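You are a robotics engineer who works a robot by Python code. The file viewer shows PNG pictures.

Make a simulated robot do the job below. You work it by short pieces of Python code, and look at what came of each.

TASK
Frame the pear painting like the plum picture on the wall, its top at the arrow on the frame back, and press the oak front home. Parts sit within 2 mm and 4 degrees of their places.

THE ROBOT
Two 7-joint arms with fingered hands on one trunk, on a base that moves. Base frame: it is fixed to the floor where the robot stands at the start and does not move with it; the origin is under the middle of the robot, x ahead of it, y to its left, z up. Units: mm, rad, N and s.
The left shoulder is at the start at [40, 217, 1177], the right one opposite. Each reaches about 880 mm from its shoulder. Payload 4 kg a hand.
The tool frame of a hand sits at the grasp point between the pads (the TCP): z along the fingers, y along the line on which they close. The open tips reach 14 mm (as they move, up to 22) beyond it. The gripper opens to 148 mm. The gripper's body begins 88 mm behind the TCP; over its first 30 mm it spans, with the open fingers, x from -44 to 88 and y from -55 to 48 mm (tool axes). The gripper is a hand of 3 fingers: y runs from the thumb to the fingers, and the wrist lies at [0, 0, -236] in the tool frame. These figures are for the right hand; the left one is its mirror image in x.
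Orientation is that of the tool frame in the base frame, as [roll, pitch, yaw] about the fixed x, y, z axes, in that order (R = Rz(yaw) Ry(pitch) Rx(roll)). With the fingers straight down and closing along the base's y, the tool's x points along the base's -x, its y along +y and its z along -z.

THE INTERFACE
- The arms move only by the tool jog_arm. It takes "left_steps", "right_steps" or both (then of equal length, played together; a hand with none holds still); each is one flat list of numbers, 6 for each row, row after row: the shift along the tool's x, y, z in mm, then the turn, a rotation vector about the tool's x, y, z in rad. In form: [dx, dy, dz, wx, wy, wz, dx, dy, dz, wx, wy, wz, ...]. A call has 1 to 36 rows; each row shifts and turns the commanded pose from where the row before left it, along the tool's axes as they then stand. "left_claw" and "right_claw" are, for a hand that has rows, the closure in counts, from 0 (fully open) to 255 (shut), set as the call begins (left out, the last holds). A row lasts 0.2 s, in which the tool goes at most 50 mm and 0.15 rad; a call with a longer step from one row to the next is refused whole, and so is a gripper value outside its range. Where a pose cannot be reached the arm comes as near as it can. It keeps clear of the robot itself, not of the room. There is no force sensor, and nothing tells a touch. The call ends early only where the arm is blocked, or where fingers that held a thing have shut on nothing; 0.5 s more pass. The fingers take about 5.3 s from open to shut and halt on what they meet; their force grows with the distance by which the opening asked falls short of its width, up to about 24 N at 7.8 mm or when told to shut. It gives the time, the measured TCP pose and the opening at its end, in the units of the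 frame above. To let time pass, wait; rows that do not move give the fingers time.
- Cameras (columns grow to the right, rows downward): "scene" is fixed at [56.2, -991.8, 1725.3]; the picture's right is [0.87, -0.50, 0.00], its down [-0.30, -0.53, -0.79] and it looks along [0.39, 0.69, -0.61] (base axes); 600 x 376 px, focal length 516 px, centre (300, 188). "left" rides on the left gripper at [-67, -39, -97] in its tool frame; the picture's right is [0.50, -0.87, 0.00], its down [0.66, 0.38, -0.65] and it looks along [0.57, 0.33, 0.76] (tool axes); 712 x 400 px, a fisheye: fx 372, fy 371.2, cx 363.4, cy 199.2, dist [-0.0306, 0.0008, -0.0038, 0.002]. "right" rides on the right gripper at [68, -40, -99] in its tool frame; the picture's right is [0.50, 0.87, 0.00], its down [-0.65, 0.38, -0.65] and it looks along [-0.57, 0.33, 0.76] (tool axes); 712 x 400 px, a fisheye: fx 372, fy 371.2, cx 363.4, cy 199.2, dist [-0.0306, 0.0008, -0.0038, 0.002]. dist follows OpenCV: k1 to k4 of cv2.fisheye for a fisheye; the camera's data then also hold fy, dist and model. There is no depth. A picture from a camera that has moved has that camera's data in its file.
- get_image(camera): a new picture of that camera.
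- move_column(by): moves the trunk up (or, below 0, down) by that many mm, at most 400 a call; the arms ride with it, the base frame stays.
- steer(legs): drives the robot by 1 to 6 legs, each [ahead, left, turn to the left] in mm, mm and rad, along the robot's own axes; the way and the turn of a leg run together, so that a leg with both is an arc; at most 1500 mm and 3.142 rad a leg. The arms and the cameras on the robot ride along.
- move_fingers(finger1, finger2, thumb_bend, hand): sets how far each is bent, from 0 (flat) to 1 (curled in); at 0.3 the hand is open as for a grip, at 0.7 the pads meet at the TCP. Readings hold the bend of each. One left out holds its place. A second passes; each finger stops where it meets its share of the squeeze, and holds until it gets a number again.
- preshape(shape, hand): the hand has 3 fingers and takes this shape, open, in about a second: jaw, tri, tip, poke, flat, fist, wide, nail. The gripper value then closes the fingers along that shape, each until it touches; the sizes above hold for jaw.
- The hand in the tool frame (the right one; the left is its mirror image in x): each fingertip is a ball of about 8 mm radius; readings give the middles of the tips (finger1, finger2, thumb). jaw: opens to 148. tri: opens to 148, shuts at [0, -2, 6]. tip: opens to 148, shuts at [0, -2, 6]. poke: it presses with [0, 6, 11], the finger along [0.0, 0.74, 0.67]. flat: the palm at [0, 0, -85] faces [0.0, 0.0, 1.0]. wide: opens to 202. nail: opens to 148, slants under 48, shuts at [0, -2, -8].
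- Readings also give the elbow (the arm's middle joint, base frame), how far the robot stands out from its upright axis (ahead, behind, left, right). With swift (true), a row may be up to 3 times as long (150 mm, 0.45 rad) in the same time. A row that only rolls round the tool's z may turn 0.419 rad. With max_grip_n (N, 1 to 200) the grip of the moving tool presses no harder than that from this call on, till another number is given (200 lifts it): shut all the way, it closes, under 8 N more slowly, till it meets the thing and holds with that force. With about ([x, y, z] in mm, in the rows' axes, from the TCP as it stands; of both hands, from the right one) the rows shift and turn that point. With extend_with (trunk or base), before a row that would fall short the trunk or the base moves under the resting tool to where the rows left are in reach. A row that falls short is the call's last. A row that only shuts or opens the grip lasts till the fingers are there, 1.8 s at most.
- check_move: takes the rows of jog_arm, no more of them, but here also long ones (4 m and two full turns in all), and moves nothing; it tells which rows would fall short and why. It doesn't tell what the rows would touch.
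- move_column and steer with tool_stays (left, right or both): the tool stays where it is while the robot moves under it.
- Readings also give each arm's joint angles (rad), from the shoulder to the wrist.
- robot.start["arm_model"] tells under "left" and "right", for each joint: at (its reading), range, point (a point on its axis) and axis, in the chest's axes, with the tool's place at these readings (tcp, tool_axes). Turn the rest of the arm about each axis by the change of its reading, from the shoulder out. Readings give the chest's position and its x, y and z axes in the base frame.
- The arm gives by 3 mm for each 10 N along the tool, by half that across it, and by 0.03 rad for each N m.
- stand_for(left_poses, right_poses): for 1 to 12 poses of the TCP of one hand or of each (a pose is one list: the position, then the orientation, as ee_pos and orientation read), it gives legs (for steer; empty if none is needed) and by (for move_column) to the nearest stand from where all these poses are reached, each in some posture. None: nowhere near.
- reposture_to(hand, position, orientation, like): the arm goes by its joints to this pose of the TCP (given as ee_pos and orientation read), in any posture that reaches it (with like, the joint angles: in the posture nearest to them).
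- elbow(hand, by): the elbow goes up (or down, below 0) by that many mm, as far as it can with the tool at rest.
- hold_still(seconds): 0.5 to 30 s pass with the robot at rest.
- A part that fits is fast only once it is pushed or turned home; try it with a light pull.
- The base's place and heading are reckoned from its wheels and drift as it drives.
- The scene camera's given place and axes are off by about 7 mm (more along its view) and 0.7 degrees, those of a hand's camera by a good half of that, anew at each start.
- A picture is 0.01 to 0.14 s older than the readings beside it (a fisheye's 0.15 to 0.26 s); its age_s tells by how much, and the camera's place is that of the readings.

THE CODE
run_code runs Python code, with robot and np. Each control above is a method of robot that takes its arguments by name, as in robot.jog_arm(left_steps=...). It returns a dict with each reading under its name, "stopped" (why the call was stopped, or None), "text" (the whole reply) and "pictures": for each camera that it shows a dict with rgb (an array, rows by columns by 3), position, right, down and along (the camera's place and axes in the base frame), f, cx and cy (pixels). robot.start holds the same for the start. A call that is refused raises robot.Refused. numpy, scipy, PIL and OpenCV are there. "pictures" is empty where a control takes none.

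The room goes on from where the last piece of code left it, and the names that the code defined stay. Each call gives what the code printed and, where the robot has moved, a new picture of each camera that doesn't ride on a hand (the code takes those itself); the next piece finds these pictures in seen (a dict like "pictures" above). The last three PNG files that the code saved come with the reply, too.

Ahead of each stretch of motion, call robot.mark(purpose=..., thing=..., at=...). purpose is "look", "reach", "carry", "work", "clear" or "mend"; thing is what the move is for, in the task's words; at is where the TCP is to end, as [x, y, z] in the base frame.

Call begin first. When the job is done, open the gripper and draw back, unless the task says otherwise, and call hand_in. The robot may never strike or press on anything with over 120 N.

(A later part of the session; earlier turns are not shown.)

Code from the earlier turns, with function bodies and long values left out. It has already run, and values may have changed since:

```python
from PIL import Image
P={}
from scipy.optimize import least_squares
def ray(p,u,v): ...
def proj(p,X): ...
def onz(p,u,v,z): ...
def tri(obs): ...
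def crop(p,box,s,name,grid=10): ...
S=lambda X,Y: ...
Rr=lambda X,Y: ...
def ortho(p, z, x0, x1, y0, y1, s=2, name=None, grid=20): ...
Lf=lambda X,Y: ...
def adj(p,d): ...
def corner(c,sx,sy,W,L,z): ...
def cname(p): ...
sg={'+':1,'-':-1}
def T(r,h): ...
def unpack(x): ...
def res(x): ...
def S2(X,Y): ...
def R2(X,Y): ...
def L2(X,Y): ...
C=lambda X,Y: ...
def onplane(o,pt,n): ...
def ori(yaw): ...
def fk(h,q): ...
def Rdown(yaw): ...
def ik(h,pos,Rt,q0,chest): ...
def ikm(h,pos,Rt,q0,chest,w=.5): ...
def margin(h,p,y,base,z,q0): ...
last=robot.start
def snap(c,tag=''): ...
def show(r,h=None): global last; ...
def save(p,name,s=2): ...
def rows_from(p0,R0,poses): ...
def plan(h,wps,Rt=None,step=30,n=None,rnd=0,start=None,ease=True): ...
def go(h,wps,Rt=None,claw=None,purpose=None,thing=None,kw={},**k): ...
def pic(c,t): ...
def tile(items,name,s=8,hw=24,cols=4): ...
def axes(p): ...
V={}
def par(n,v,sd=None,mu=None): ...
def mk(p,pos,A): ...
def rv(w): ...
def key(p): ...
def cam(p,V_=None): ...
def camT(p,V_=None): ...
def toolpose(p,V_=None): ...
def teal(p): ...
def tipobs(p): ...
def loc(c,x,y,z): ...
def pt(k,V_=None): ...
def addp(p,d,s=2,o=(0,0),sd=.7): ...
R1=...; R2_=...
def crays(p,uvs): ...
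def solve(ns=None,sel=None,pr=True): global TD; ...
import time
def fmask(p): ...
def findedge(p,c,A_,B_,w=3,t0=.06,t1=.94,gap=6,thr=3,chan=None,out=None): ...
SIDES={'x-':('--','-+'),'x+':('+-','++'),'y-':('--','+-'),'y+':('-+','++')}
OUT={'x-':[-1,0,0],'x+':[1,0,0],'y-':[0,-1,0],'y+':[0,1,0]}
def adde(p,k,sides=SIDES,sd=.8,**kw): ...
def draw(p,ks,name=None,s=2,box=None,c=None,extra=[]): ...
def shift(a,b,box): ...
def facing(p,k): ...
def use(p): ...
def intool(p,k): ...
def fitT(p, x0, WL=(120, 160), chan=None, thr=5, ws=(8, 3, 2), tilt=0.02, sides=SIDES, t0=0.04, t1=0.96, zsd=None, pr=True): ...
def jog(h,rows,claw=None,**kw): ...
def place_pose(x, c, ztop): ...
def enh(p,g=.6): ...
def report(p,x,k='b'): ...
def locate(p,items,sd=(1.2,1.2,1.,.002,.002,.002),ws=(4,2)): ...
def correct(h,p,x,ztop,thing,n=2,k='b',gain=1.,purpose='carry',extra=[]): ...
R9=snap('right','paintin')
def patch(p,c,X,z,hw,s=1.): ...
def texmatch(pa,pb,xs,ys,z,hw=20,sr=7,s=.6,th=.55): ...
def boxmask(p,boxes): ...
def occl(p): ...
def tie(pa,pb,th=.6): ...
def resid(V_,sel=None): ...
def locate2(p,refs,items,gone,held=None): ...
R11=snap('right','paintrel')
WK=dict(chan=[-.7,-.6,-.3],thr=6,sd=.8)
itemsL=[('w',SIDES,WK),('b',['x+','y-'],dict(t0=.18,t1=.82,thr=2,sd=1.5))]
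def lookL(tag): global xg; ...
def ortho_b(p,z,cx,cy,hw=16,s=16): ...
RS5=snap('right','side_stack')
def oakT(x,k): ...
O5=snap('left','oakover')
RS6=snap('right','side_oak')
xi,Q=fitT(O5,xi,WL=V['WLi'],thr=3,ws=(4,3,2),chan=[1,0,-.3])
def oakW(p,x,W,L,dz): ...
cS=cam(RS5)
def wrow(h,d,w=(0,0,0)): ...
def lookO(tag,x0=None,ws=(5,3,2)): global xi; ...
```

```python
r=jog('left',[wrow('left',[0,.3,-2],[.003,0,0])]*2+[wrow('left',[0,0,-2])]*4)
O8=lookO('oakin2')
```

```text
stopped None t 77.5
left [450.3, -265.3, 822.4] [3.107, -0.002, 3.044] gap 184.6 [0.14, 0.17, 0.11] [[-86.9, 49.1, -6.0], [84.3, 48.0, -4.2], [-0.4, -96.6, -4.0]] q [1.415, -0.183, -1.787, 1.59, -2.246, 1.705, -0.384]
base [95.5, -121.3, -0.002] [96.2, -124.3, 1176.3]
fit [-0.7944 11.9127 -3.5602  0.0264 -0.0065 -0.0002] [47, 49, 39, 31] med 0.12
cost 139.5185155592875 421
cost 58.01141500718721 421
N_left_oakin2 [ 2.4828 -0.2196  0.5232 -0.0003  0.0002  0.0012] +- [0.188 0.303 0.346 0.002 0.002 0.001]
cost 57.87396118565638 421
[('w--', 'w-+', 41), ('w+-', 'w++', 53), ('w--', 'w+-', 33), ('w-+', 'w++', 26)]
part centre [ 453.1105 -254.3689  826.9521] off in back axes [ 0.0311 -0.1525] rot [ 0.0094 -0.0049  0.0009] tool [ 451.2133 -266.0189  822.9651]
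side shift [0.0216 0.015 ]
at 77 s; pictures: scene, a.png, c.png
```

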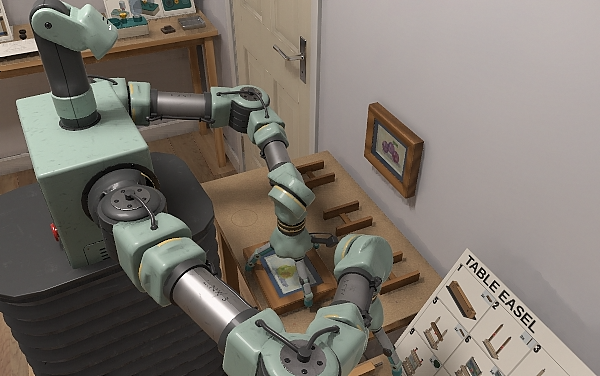

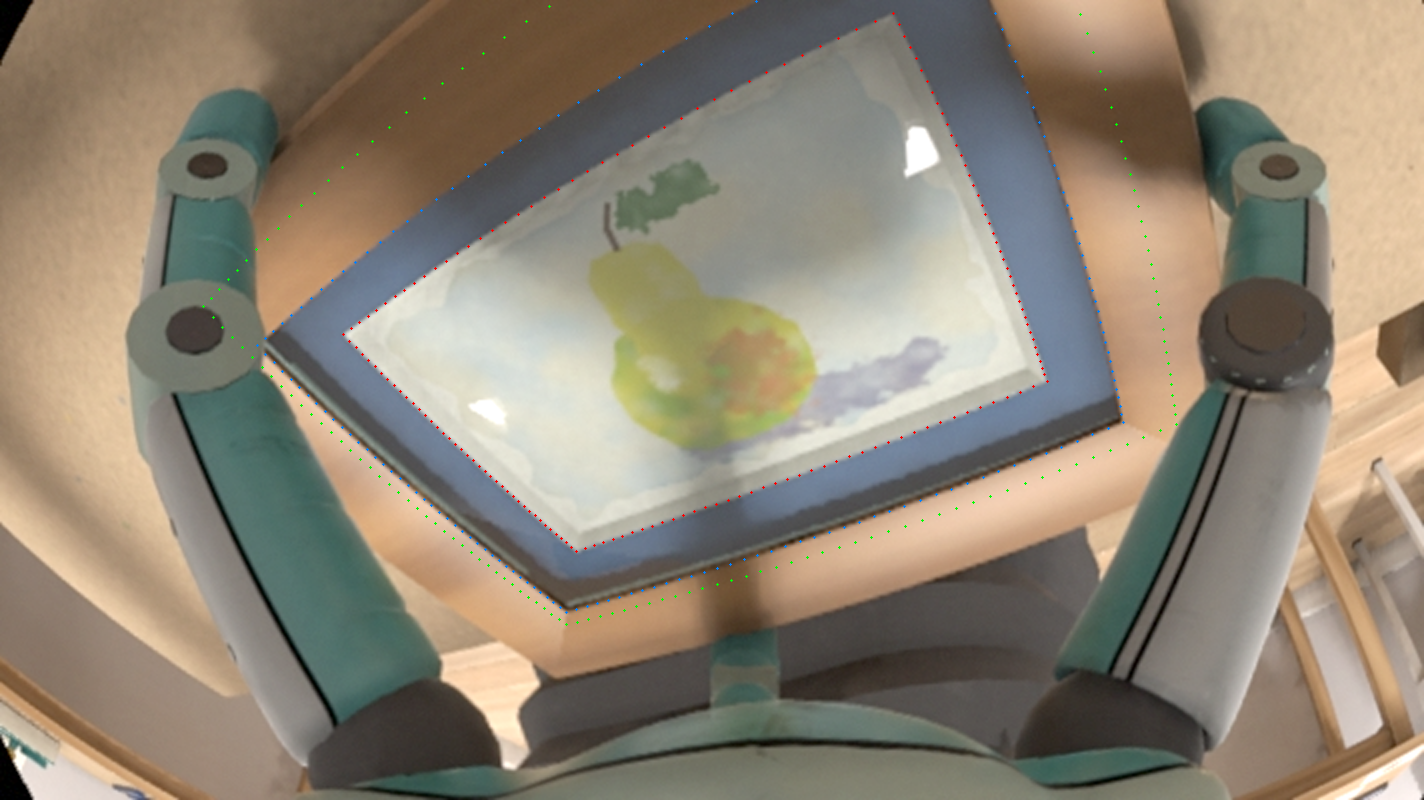

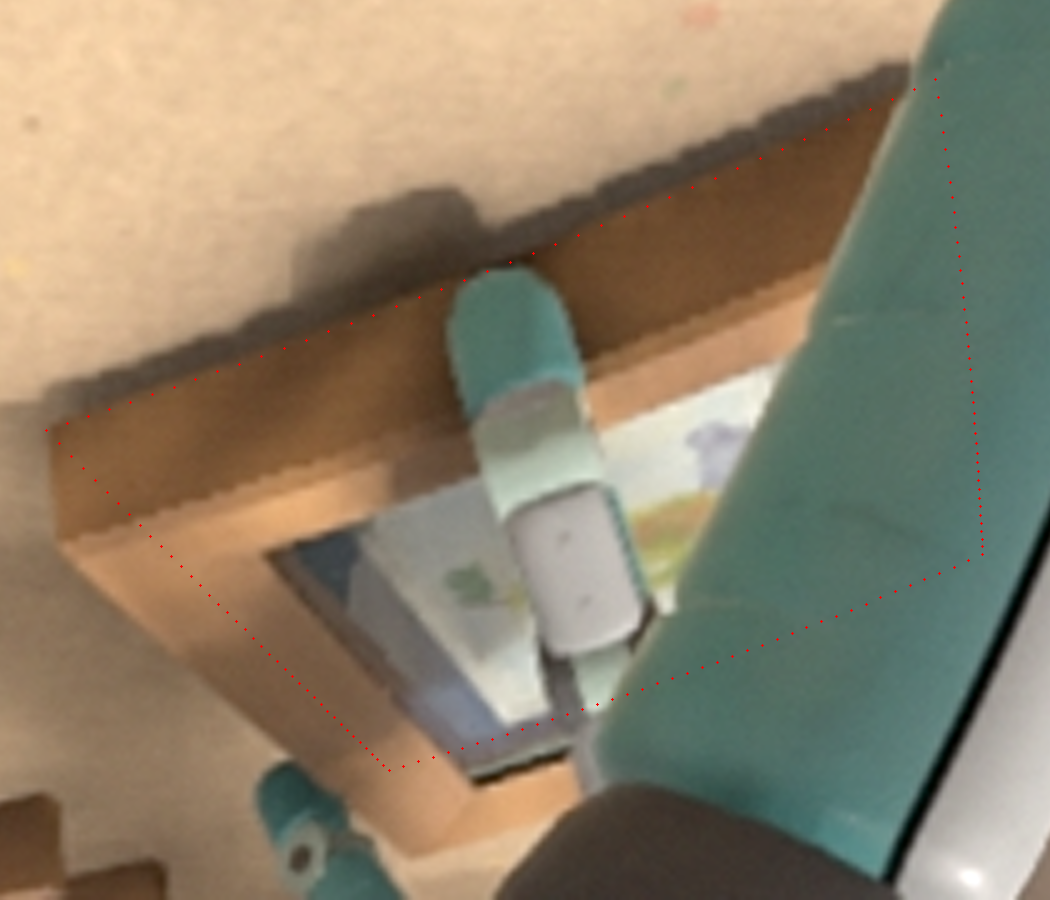

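```python
robot.mark(purpose='carry',thing='oak front',at=[451.2,-266,819])
r=jog('left',[wrow('left',[0,0,-1.4],[-.001,0,0])]*3)
O9=lookO('oakin3')
```

```text
stopped None t 78.7
left [450.7, -265.3, 819.9] [3.104, -0.006, 3.044] gap 183.0 [0.14, 0.16, 0.12] [[-86.8, 50.1, -5.9], [85.5, 48.9, -5.4], [-0.4, -96.6, -4.0]] q [1.41, -0.183, -1.792, 1.58, -2.244, 1.702, -0.391]
base [95.5, -121.4, -0.002] [95.7, -124.3, 1176.3]
fit [-0.7099 11.8132 -4.7767  0.0447 -0.0071  0.0009] [48, 49, 40, 31] med 0.12
cost 139.87575884773713 431
cost 58.11159712271655 429
N_left_oakin3 [ 2.7364 -0.3025  0.2829 -0.0004  0.0016  0.0034] +- [0.175 0.291 0.341 0.002 0.002 0.001]
cost 58.33303747390488 429
[('w--', 'w-+', 42), ('w+-', 'w++', 54), ('w--', 'w+-', 33), ('w-+', 'w++', 26)]
part centre [ 453.2654 -254.4622  824.8842] off in back axes [ 0.1941 -0.2309] rot [-0.0069  0.     -0.0011] tool [ 451.4332 -265.965   819.6687]
side shift [-0.4308  0.1277]
at 79 s; pictures: scene, a.png, c.png
```

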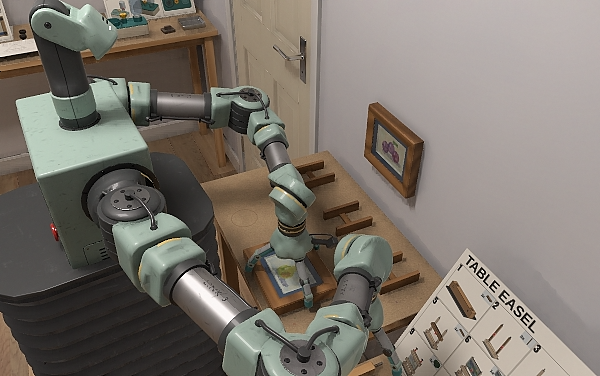

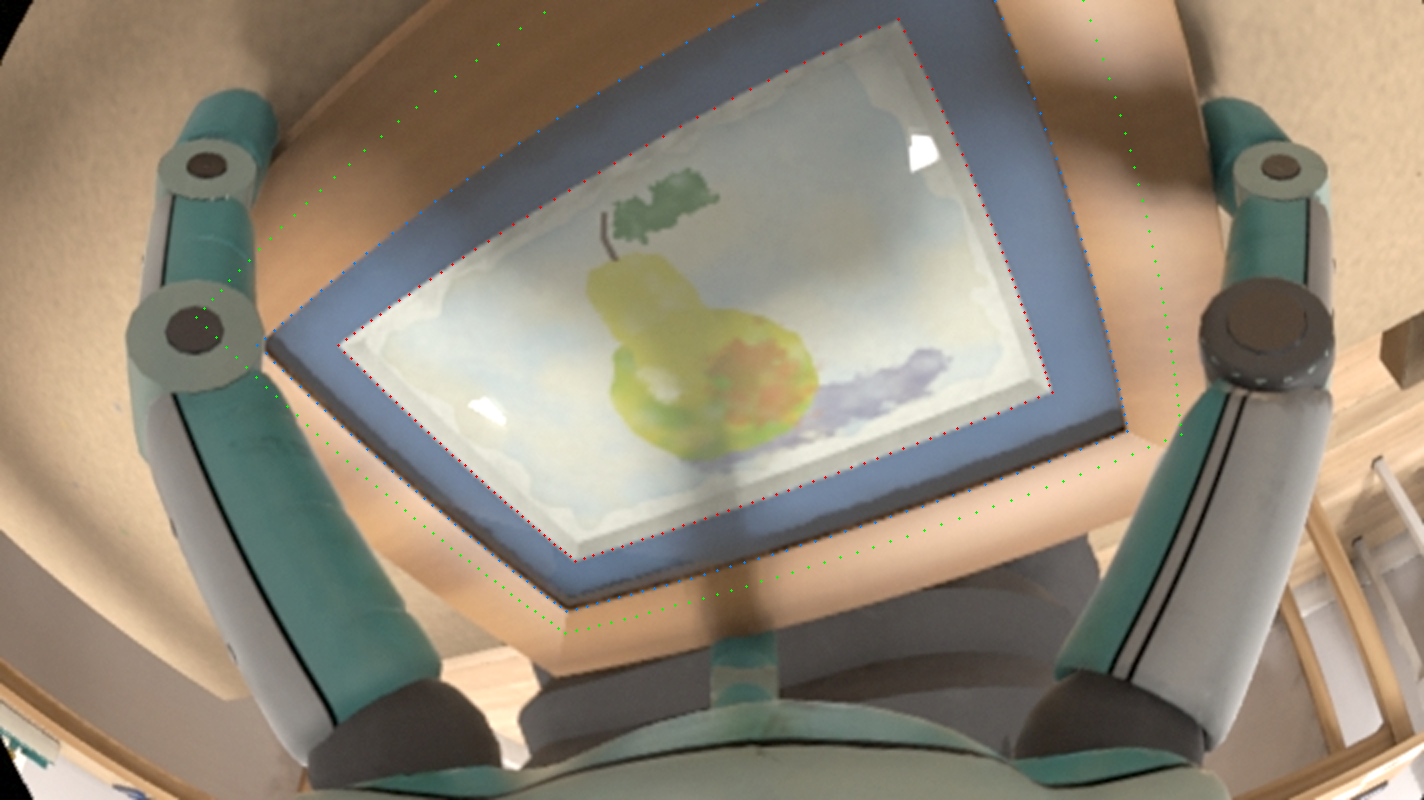

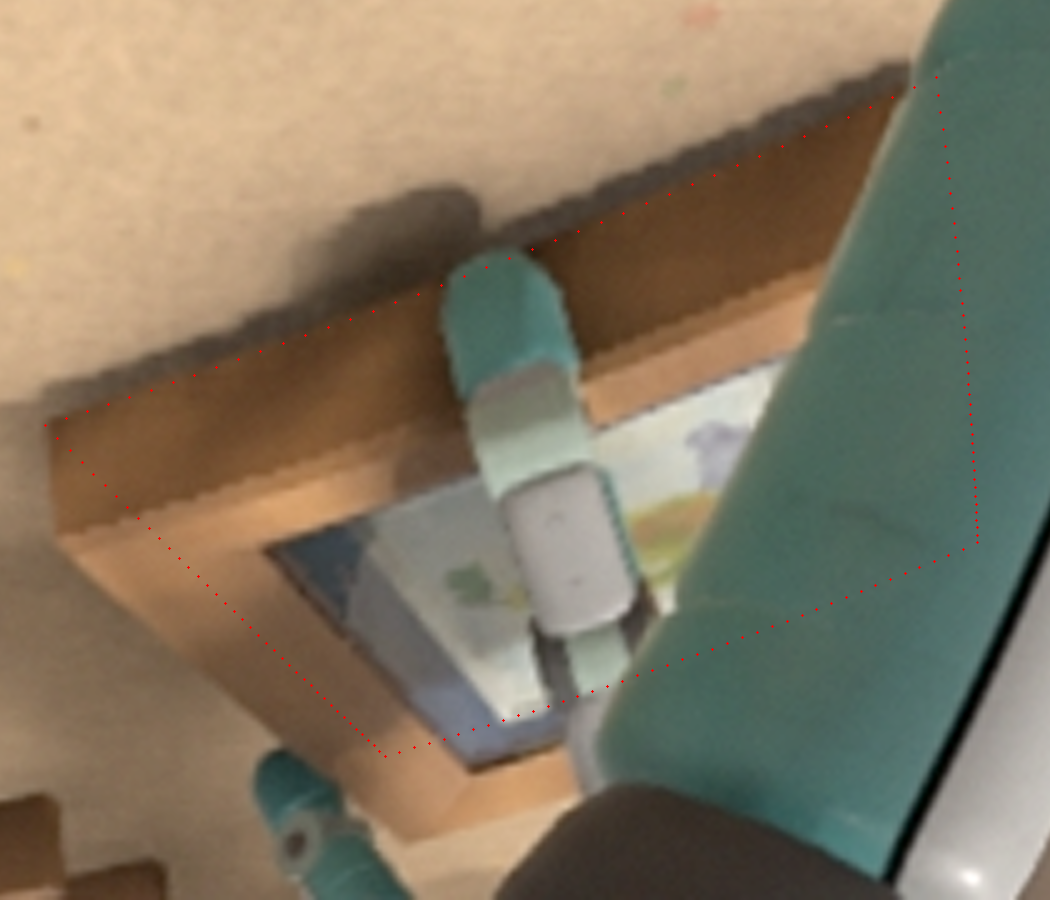

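```python
robot.mark(purpose='clear',thing='oak front',at=[451,-265,833])
r=jog('left',[[0]*6,wrow('left',[0,0,5]),wrow('left',[0,0,9])],claw=0,max_grip_n=200)
Rt=Rdown(V['B'][2]);tgt=np.r_[V['B'][:2],850.5]-Rt@np.array([0,8,0])
robot.mark(purpose='reach',thing='oak front',at=list(map(float,tgt)))
rows=plan('left',[tgt+[-1,0,0]],Rt,n=4)
r=jog('left',rows+[0]*6*3,claw=78)
O10=lookO('oakrest',x0=[0,8,25,0,0,0],ws=(10,3,2))
t,Rm=toolpose(O10);print([ (rv([0,0,-V['B'][2]])@(t+Rm@q-np.r_[V['B'][:2],0])).round(1) for q in O10['tips']])
```

```text
stopped None t 80.7
left [449.0, -265.6, 831.7] [3.107, -0.005, 3.044] gap 201.5 [0.05, 0.04, 0.0] [[-94.7, 54.6, -12.5], [95.5, 54.5, -12.0], [-0.2, -109.2, -13.3]] q [1.435, -0.182, -1.777, 1.599, -2.231, 1.716, -0.387]
base [95.5, -121.3, -0.002] [95.7, -124.1, 1176.3]
stopped None t 82.6
left [452.1, -261.5, 850.2] [-3.14, -0.002, 3.051] gap 135.1 [0.33, 0.32, 0.34] [[-66.0, 37.7, 6.2], [66.8, 39.0, 5.4], [0.3, -78.0, 6.2]] q [1.461, -0.141, -1.74, 1.655, -2.22, 1.712, -0.37]
base [95.5, -121.3, -0.002] [95.8, -124.1, 1176.3]
fit [ 0.2031  7.5253 25.7646  0.0013  0.0028  0.0037] [26, 43, 30, 22] med 0.12
cost 95.16884163403138 411
cost 59.167343450972695 412
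N_left_oakrest [ 2.7696 -0.9028  0.8238  0.0006  0.0005  0.0032] +- [0.311 0.467 0.375 0.003 0.002 0.001]
cost 59.0133924917352 412
[('w--', 'w-+', 38), ('w+-', 'w++', 43), ('w--', 'w+-', 27), ('w-+', 'w++', 24)]
part centre [ 453.5544 -254.2894  825.6487] off in back axes [ 0.4656 -0.0317] rot [-0.0015  0.0043  0.0026] tool [ 453.1335 -261.7916  851.4174]
side shift [-0.0009 -0.034 ]
[array([ 66.5,  30.6, 845.1]), array([-66.3,  31. , 846.1]), array([  0.9, -85.5, 845.3])]
at 83 s; pictures: scene, a.png, c.png
```

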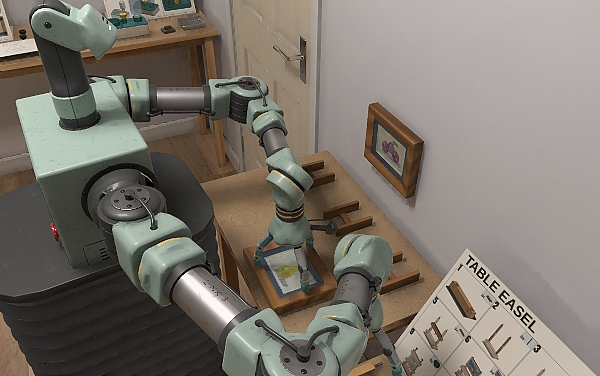

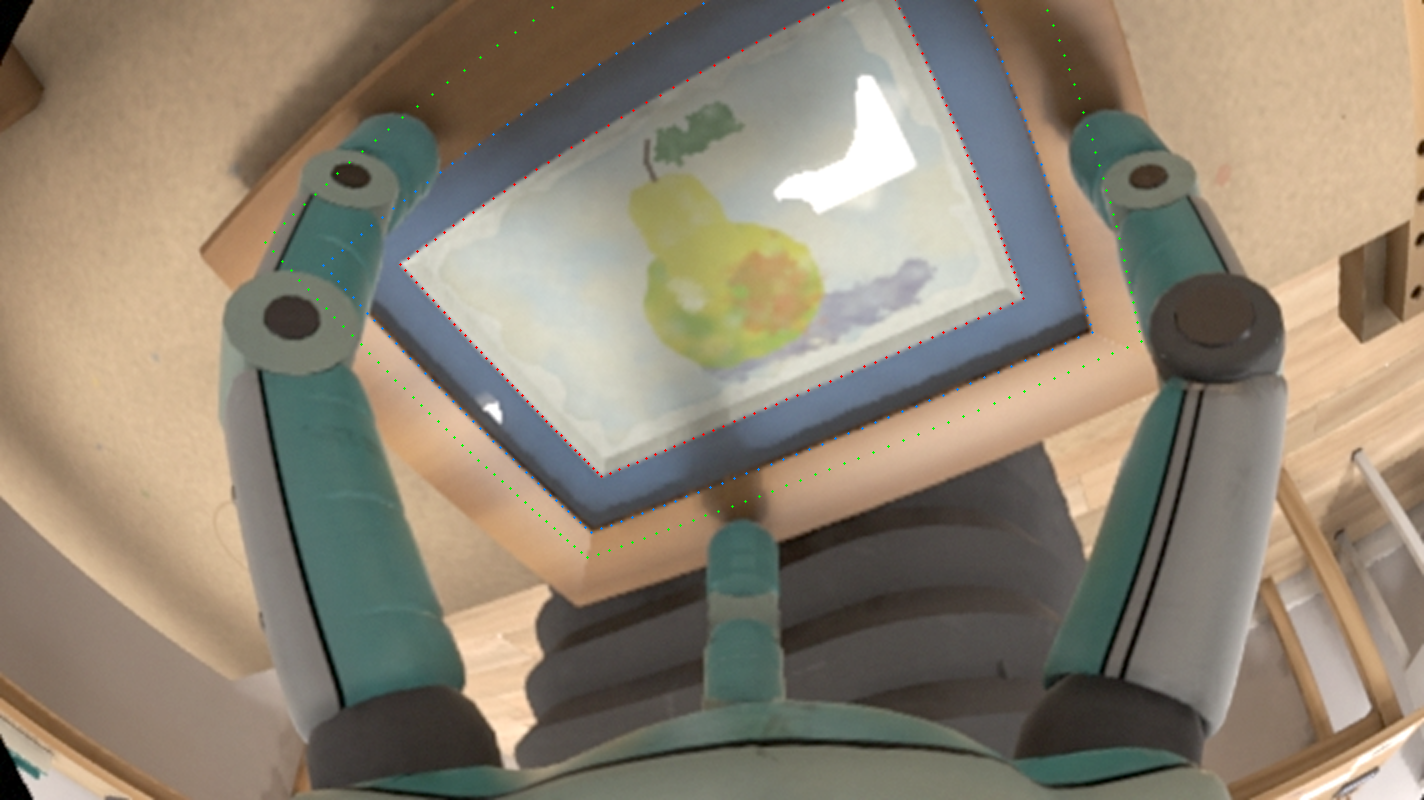

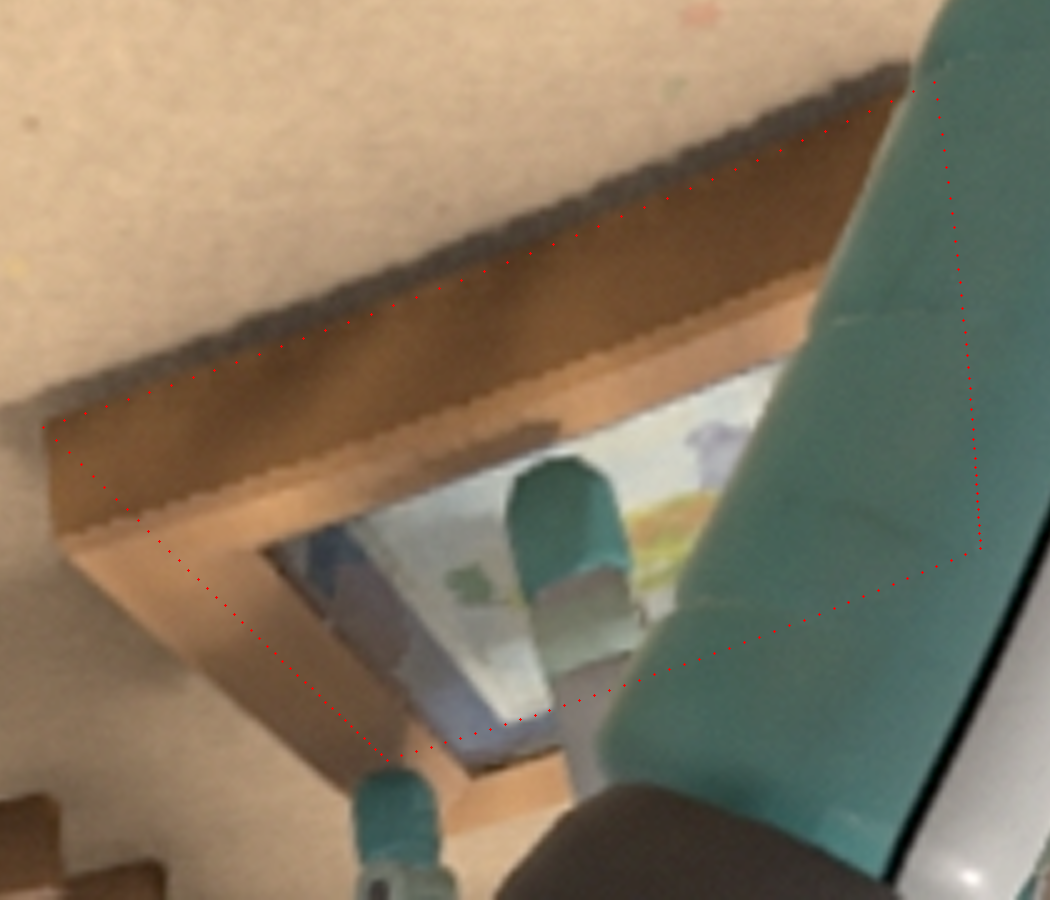

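```python
robot.mark(purpose='work',thing='oak front',at=[453,-262,840])
r=jog('left',[[0,0,3,0,0,0]]*2+[[0,0,2,0,0,0]]*6)
O11=lookO('press1',x0=[0,7.5,17.5,0,0,0],ws=(12,3,2))
t,Rm=toolpose(O11);print([ (rv([0,0,-V['B'][2]])@(t+Rm@q-np.r_[V['B'][:2],0])).round(1) for q in O11['tips']])
```

```text
stopped None t 84.8
left [453.7, -262.8, 841.8] [-3.138, 0.007, 3.051] gap 140.8 [0.32, 0.32, 0.32] [[-67.7, 39.0, 5.6], [68.3, 40.5, 4.7], [0.3, -78.0, 6.2]] q [1.428, -0.147, -1.74, 1.637, -2.258, 1.717, -0.38]
base [95.5, -121.3, -0.002] [93.3, -123.3, 1176.1]
fit [ 0.6151  9.1317 17.9124 -0.0012  0.0098  0.0048] [31, 46, 30, 22] med 0.12
cost 60.187495130086916 428
cost 59.80495985144471 427
N_left_press1 [1.117  1.104  0.9813 0.0013 0.0016 0.0044] +- [0.268 0.422 0.368 0.003 0.002 0.001]
cost 59.70077988554313 427
[('w--', 'w-+', 39), ('w+-', 'w++', 48), ('w--', 'w+-', 29), ('w-+', 'w++', 25)]
part centre [ 453.8023 -254.7063  824.5184] off in back axes [ 0.7515 -0.4234] rot [-0.0015  0.0036  0.0031] tool [ 453.5216 -263.7932  842.462 ]
side shift [-1.0865 -0.5739]
[array([ 68.7,  30. , 837.2]), array([-67.3,  30.4, 837.2]), array([  1.7, -87.5, 836.5])]
at 85 s; pictures: scene, a.png, c.png
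```

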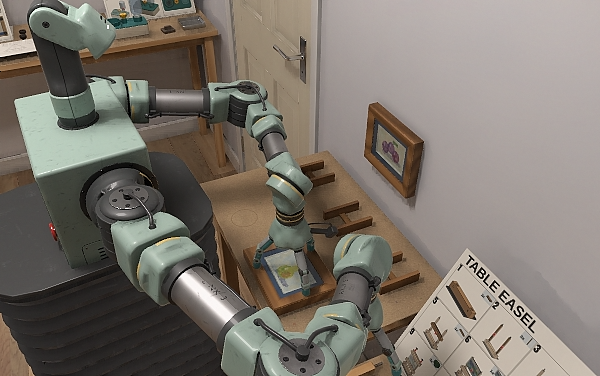

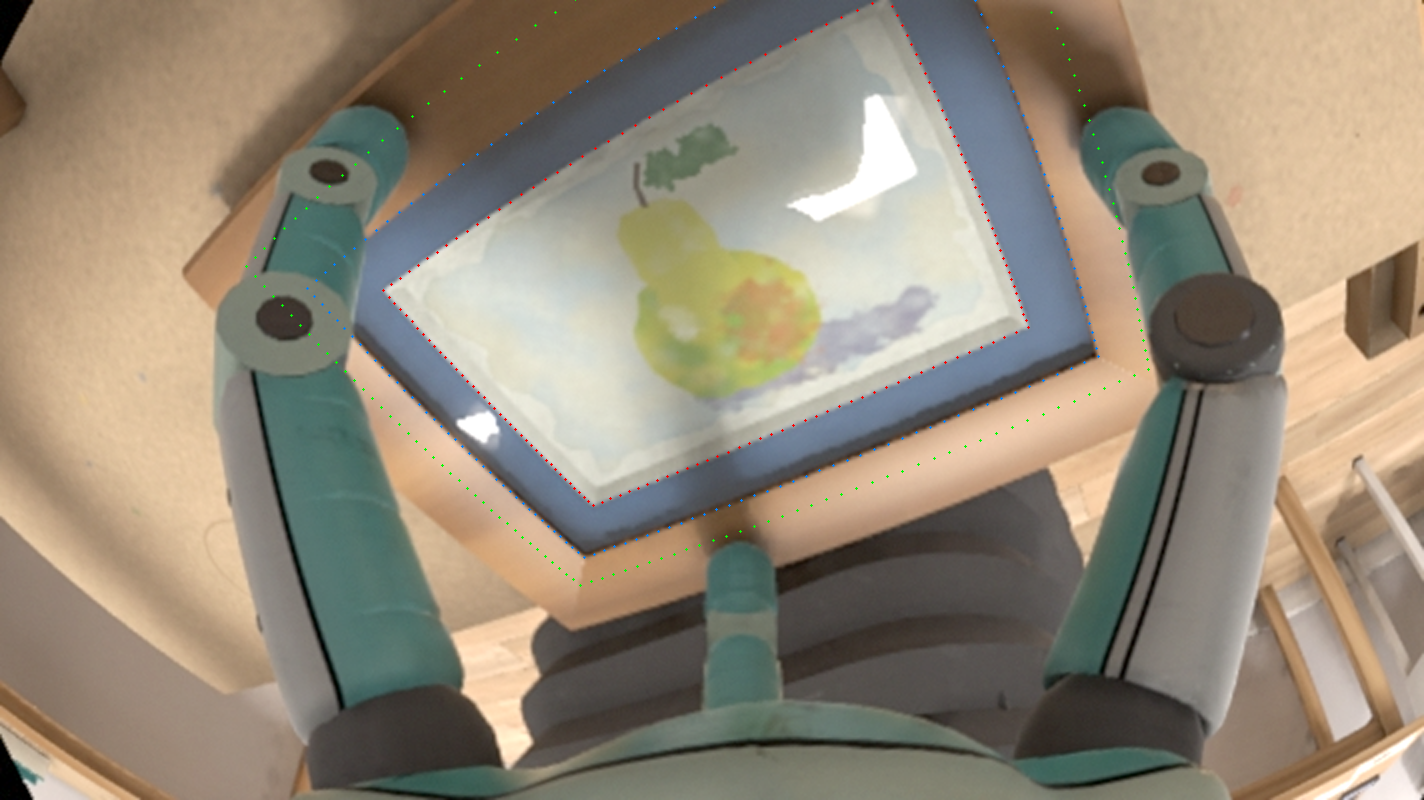

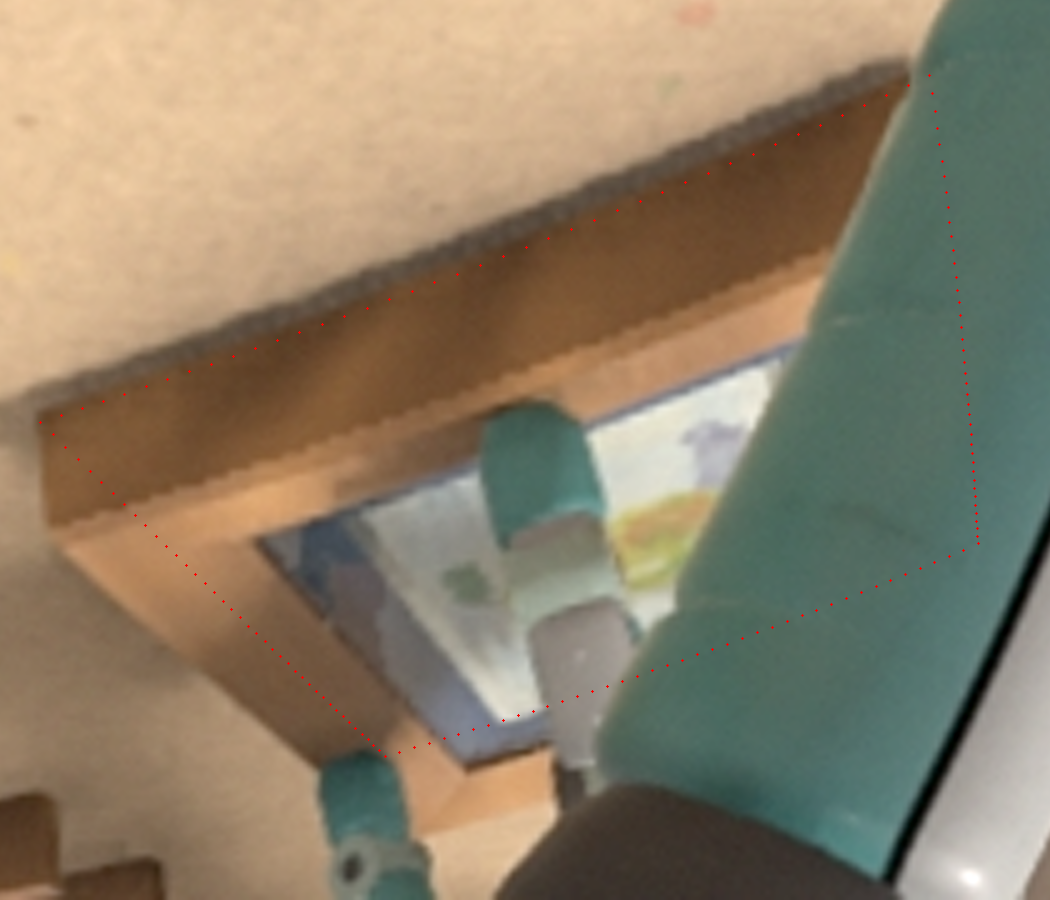

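```python
r=jog('left',[[0,0,2,0,0,0]]*3)
O12=lookO('press2',ws=(8,3,2))
t,Rm=toolpose(O12);print([ (rv([0,0,-V['B'][2]])@(t+Rm@q-np.r_[V['B'][:2],0])).round(1) for q in O12['tips']])
```

```text
stopped None t 86.1
left [453.9, -262.9, 841.6] [-3.138, 0.002, 3.05] gap 140.5 [0.32, 0.32, 0.32] [[-68.5, 40.2, 5.9], [67.5, 40.2, 5.3], [0.3, -78.0, 6.2]] q [1.426, -0.148, -1.738, 1.625, -2.25, 1.717, -0.391]
base [95.5, -121.3, -0.002] [93.3, -121.4, 1177.3]
fit [ 0.7415  9.318  17.8353 -0.0008  0.0039  0.0042] [32, 45, 29, 23] med 0.11
cost 95.87957660102413 433
cost 59.78993981261546 432
N_left_press2 [1.8249 0.2135 0.2086 0.0006 0.0009 0.0028] +- [0.262 0.415 0.368 0.003 0.002 0.001]
cost 59.82561546387085 432
[('w--', 'w-+', 39), ('w+-', 'w++', 48), ('w--', 'w+-', 29), ('w-+', 'w++', 24)]
part centre [ 453.7771 -254.7175  824.4034] off in back axes [ 0.7275 -0.437 ] rot [0.     0.0048 0.0022] tool [ 453.7185 -264.0448  842.2492]
side shift [-1.2829 -0.734 ]
[array([ 69.8,  30.9, 836.2]), array([-66.2,  30. , 837. ]), array([  1.7, -87.7, 836.1])]
at 86 s; pictures: scene, a.png, c.png
```

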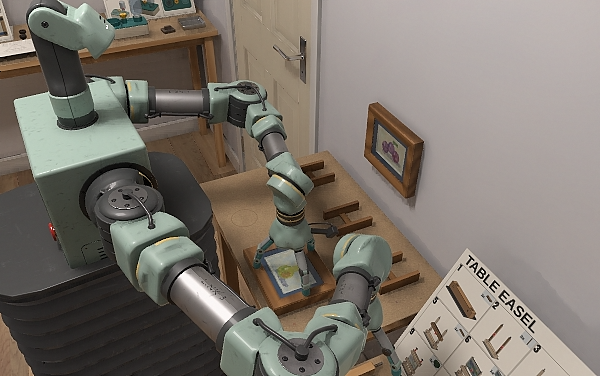

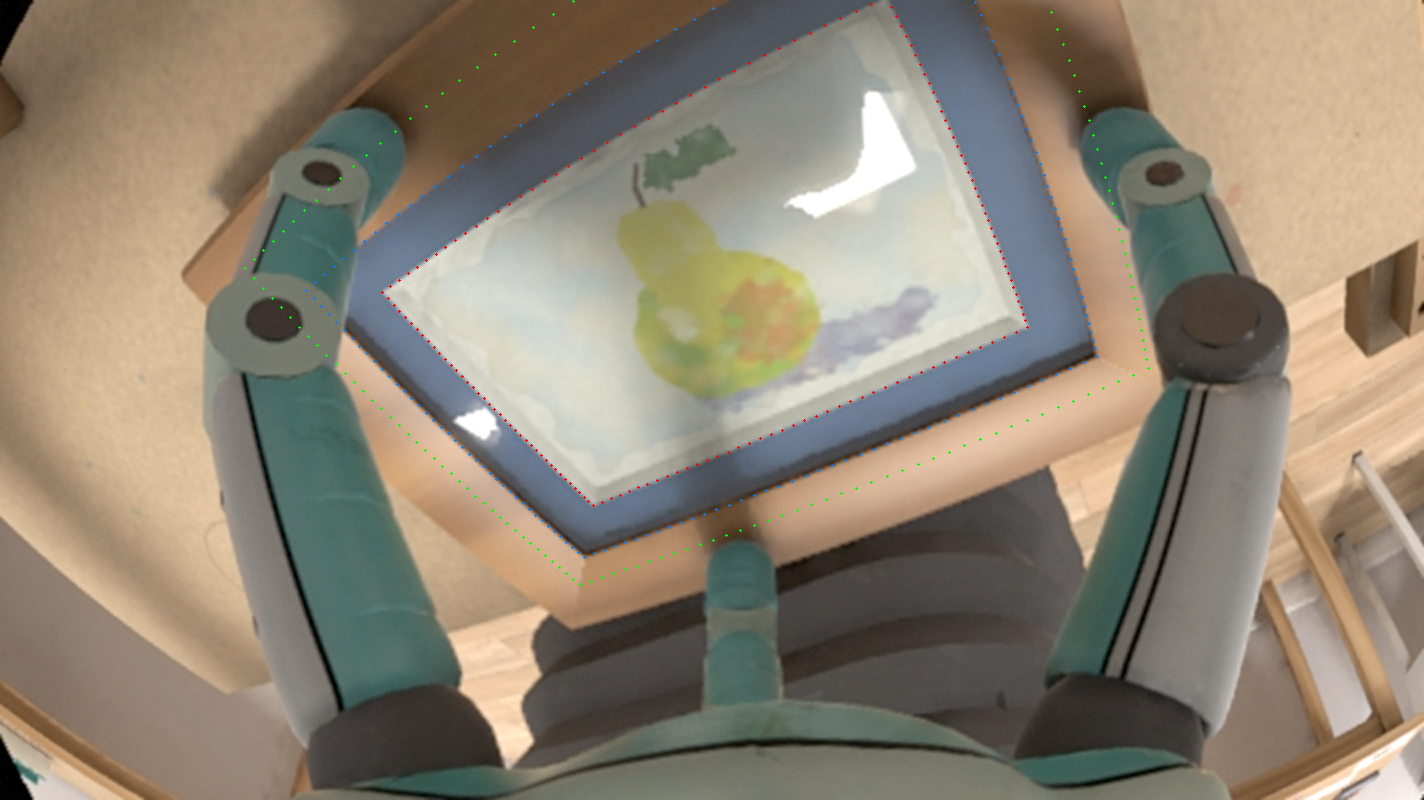

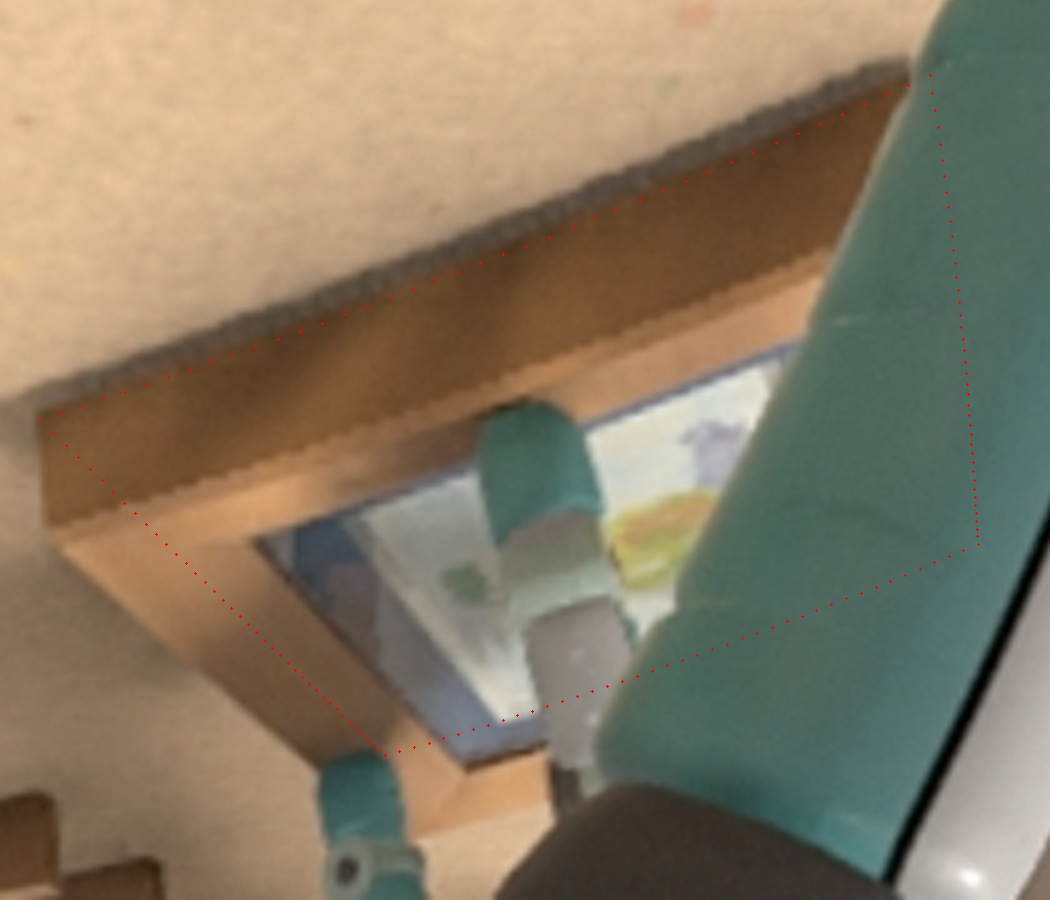

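```python
def plumQ(x,WL,d):
    n_=np.array([np.cos(x[3]),np.sin(x[3]),0]);t_=np.array([-n_[1],n_[0],0]);u_=np.array([0,0,1.])
    Rr_=rv(n_*x[4]);t_=Rr_@t_;u_=Rr_@u_
    return {e:x[:3]+n_*d+u_*sg[e[0]]*WL[0]/2+t_*sg[e[1]]*WL[1]/2 for e in('--','-+','++','+-')}
ims=[]
for p,picks in ((R1,{'w':{'--':(806,656),'-+':(918,688),'++':(932,775),'+-':(807,752)},'i':{'--':(798,638),'-+':(932,678),'++':(948,790),'+-':(799,763)}}),):
    c=cam(p)
    def f(x): return np.concatenate([proj(c,plumQ(x,V['WL'+k],x[5] if k=='w' else 0)[e])-(np.array(uv)/2-.5) for k in picks for e,uv in picks[k].items()]+[[(x[3]+.086)/.01]])
    s=least_squares(f,[775,-172,995,-.086,0,6]);xP=s.x;print(xP,s.cost)
for p in (R1,pic('scene','oakmoved'),P['scene'],pic('scene','overback')):
    c=cam(p);x=xP.copy()
    for w in (2.5,1.5,1.5):
        E=[]
        for k,ch in (('w',[-.7,-.6,-.3]),('i',[1,0,-.3])):
            Q=plumQ(x,V['WL'+k],x[5] if k=='w' else 0)
            for sname,(a_,b_) in SIDES.items():
                mid=(Q[a_]+Q[b_])/2-sum(Q.values())/4
                uv=findedge(p,c,Q[a_],Q[b_],w=w,chan=ch,thr=5,out=mid/np.linalg.norm(mid),gap=1.5,t0=.1,t1=.9)
                if len(uv)>2:E.append((k,a_,b_,np.array([ray(c,*q) for q in uv])))
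        def f(x):
            r=[[(x[3]+.086)/.005]]
            for k,a_,b_,D in E:
                Q=plumQ(x,V['WL'+k]+(x[6:8] if k=='w' else 0),x[5] if k=='w' else 0);nn=np.cross(Q[a_]-c['position'],Q[b_]-c['position']);r.append(D@nn/np.linalg.norm(nn)*p['f'])
            return np.concatenate(r)
        s=least_squares(f,np.r_[x[:6],0,0],loss='cauchy',x_scale='jac');x=s.x
    print(p['cam'],x,[len(e[3]) for e in E])
    Qs=[list(plumQ(x,V['WL'+k],x[5] if k=='w' else 0).values()) for k in 'wi']
    ims.append(draw(p,'',None,7,(372,285,492,400) if p is R1 else (340,90,460,205),extra=Qs))
Image.fromarray(np.hstack(ims[:2])).save('a.png')
tile([(enh(p,.7),uv) for p,uv in ((O12,(292,278)),(O12,(548,178)),(O9,(284,305)),(O9,(563,215)))],'b.png',12,16,4)
```

```text
[ 784.4576 -167.9969  994.5347   -0.0639    0.0221    4.8279] 10.50230215339575
right [ 772.9671 -177.0528 1002.6569   -0.0868   -0.0028    4.5441   -1.8471   -0.4514] [39, 40, 34, 30, 47, 46, 45, 39]
scene [ 770.5555 -181.2064 1007.8457   -0.0818    0.0016    4.5749   -0.7979   -1.5627] [24, 24, 18, 18, 29, 30, 24, 23]
scene [ 770.6861 -181.1217 1007.6372   -0.0828    0.0015    4.5519   -0.8174   -1.2668] [24, 24, 19, 18, 29, 30, 24, 23]
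scene [ 769.5956 -182.2737 1008.8247   -0.0829    0.0015    4.5582   -0.9401   -1.389 ] [24, 24, 19, 18, 29, 30, 24, 23]
at 86 s; pictures: a.png, b.png
```

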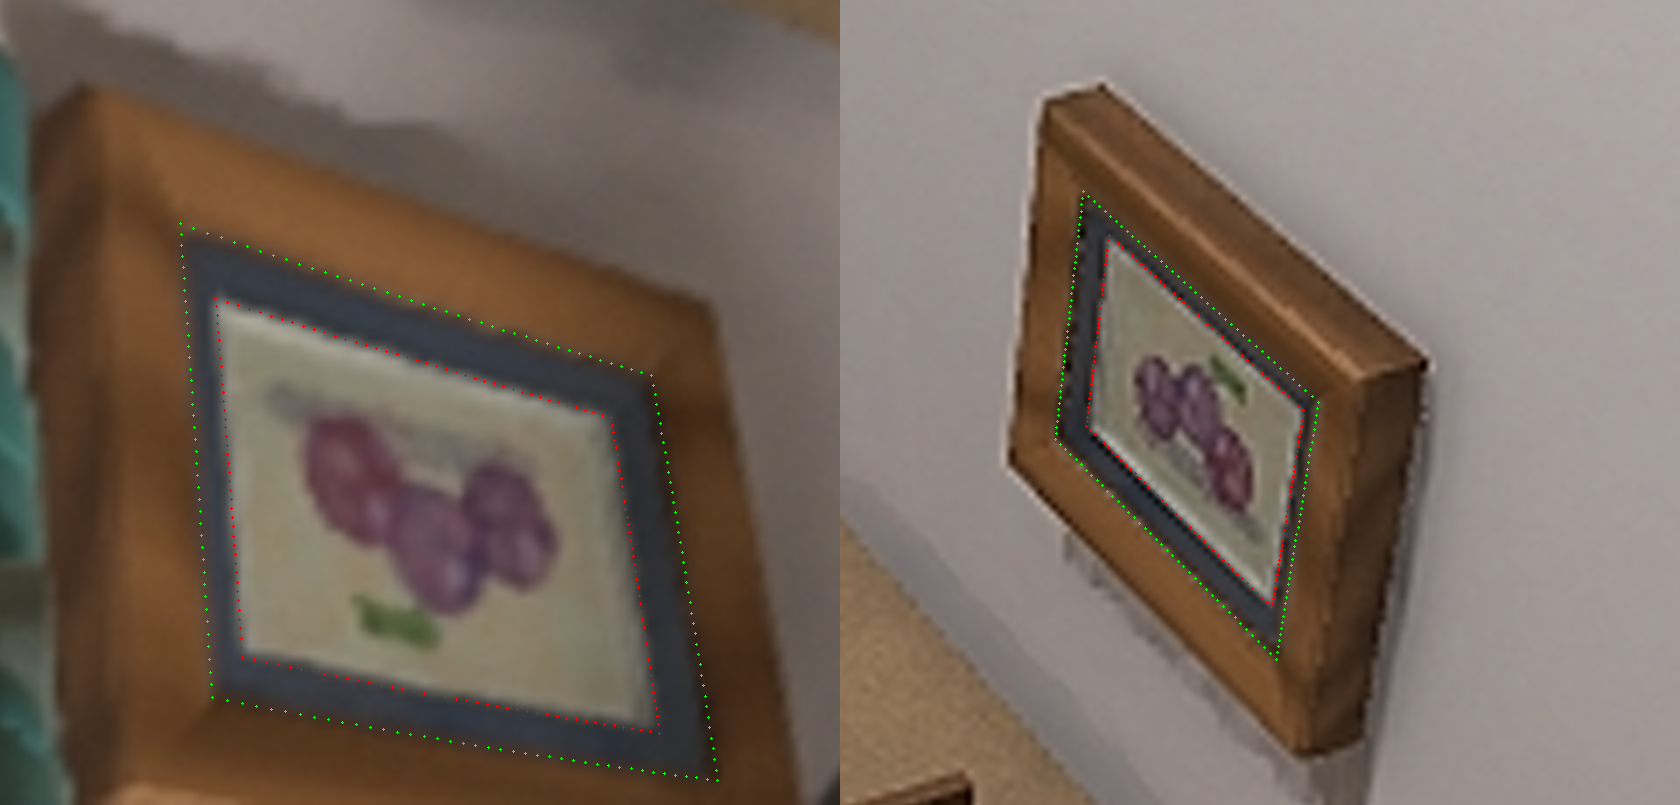

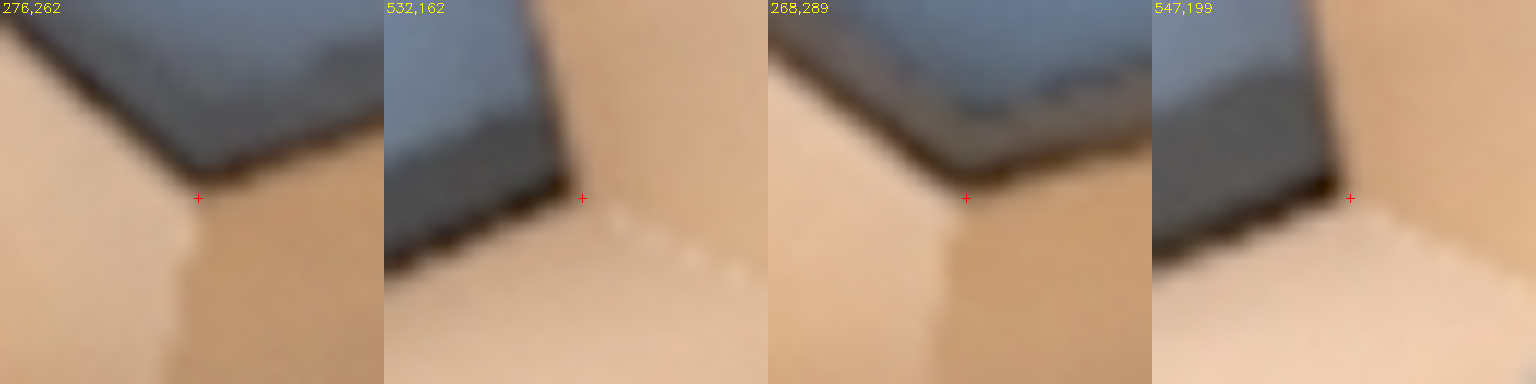

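```python
robot.mark(purpose='clear',thing='oak front',at=[453,-262,848])
r=jog('left',[[0,0,-4,0,0,0]]*3+[[0,0,-5,0,0,0]]*2)
O13=lookO('pressed',x0=[0,7.5,24.5,0,0,0],ws=(10,3,2))
def stepfit(p,c,x0):
    x=np.array(x0,float)
    def QQ(x,k):
        cc=V['w'] if k=='w' else V['B'];WL=V['WL'+k]
        return {e:loc([cc[0]+x[0],cc[1]+x[1],cc[2]+x[3]],sg[e[0]]*WL[0]/2,sg[e[1]]*WL[1]/2,818.3+x[2]+(x[4] if k=='i' else 0)) for e in('--','-+','++','+-')}
    for w in (2.5,1.5,1.5):
        E=[]
        for k,ch in (('w',[-.7,-.6,-.3]),('i',[1,0,-.3])):
            Q=QQ(x,k)
            for sname,(a_,b_) in SIDES.items():
                uv=findedge(p,c,Q[a_],Q[b_],w=w,chan=ch,thr=5,out=np.array(OUT[sname]),gap=1.5,t0=.05,t1=.95)
                if len(uv)>2:E.append((k,a_,b_,np.array([ray(c,*q) for q in uv])))
        def f(x):
            r=[[x[2]/1]]
            for k,a_,b_,D in E:
                Q=QQ(x,k);nn=np.cross(Q[a_]-c['position'],Q[b_]-c['position']);r.append(D@nn/np.linalg.norm(nn)*p['f'])
            return np.concatenate(r)
        x=least_squares(f,x,loss='cauchy',x_scale='jac').x
    print(p['cam'],p['tag'],x,[len(e[3]) for e in E])
for tg_ in ('oakrest','press2','pressed'): stepfit(pic('right','side_'+tg_),cS,[0,0,0,0,6])
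```

```text
stopped None t 88.1
left [452.9, -261.1, 848.6] [-3.14, 0.0, 3.048] gap 140.2 [0.32, 0.32, 0.32] [[-67.2, 39.1, 6.5], [67.2, 39.0, 6.0], [0.3, -78.0, 6.2]] q [1.443, -0.14, -1.733, 1.655, -2.241, 1.726, -0.377]
base [95.5, -121.3, -0.002] [94.9, -122.3, 1176.7]
fit [-0.2686  6.851  24.446   0.0012  0.0026  0.0036] [29, 45, 31, 23] med 0.12
cost 130.117148826647 431
cost 60.564939877278604 432
N_left_pressed [1.6248 0.1145 0.7359 0.0003 0.0015 0.0035] +- [0.3   0.456 0.37  0.003 0.002 0.001]
cost 60.6782552396867 432
[('w--', 'w-+', 38), ('w+-', 'w++', 44), ('w--', 'w+-', 28), ('w-+', 'w++', 24)]
part centre [ 453.7913 -254.6619  824.5046] off in back axes [ 0.7364 -0.3803] rot [-0.0014  0.0045  0.0022] tool [ 452.9634 -261.4511  848.9553]
side shift [-1.7032 -0.42  ]
right side_oakrest [-1.5925 -6.3804  3.2164  0.0036  5.8887] [35, 57, 8, 33, 31, 11]
right side_press2 [-0.1938 -5.1592  1.8123  0.0004  5.1301] [35, 45, 5, 38, 36, 10]
right side_pressed [-0.4211 -2.8841  1.0577  0.0008  5.2099] [34, 50, 9, 34, 43, 12]
at 88 s; pictures: scene, a.png, c.png
```

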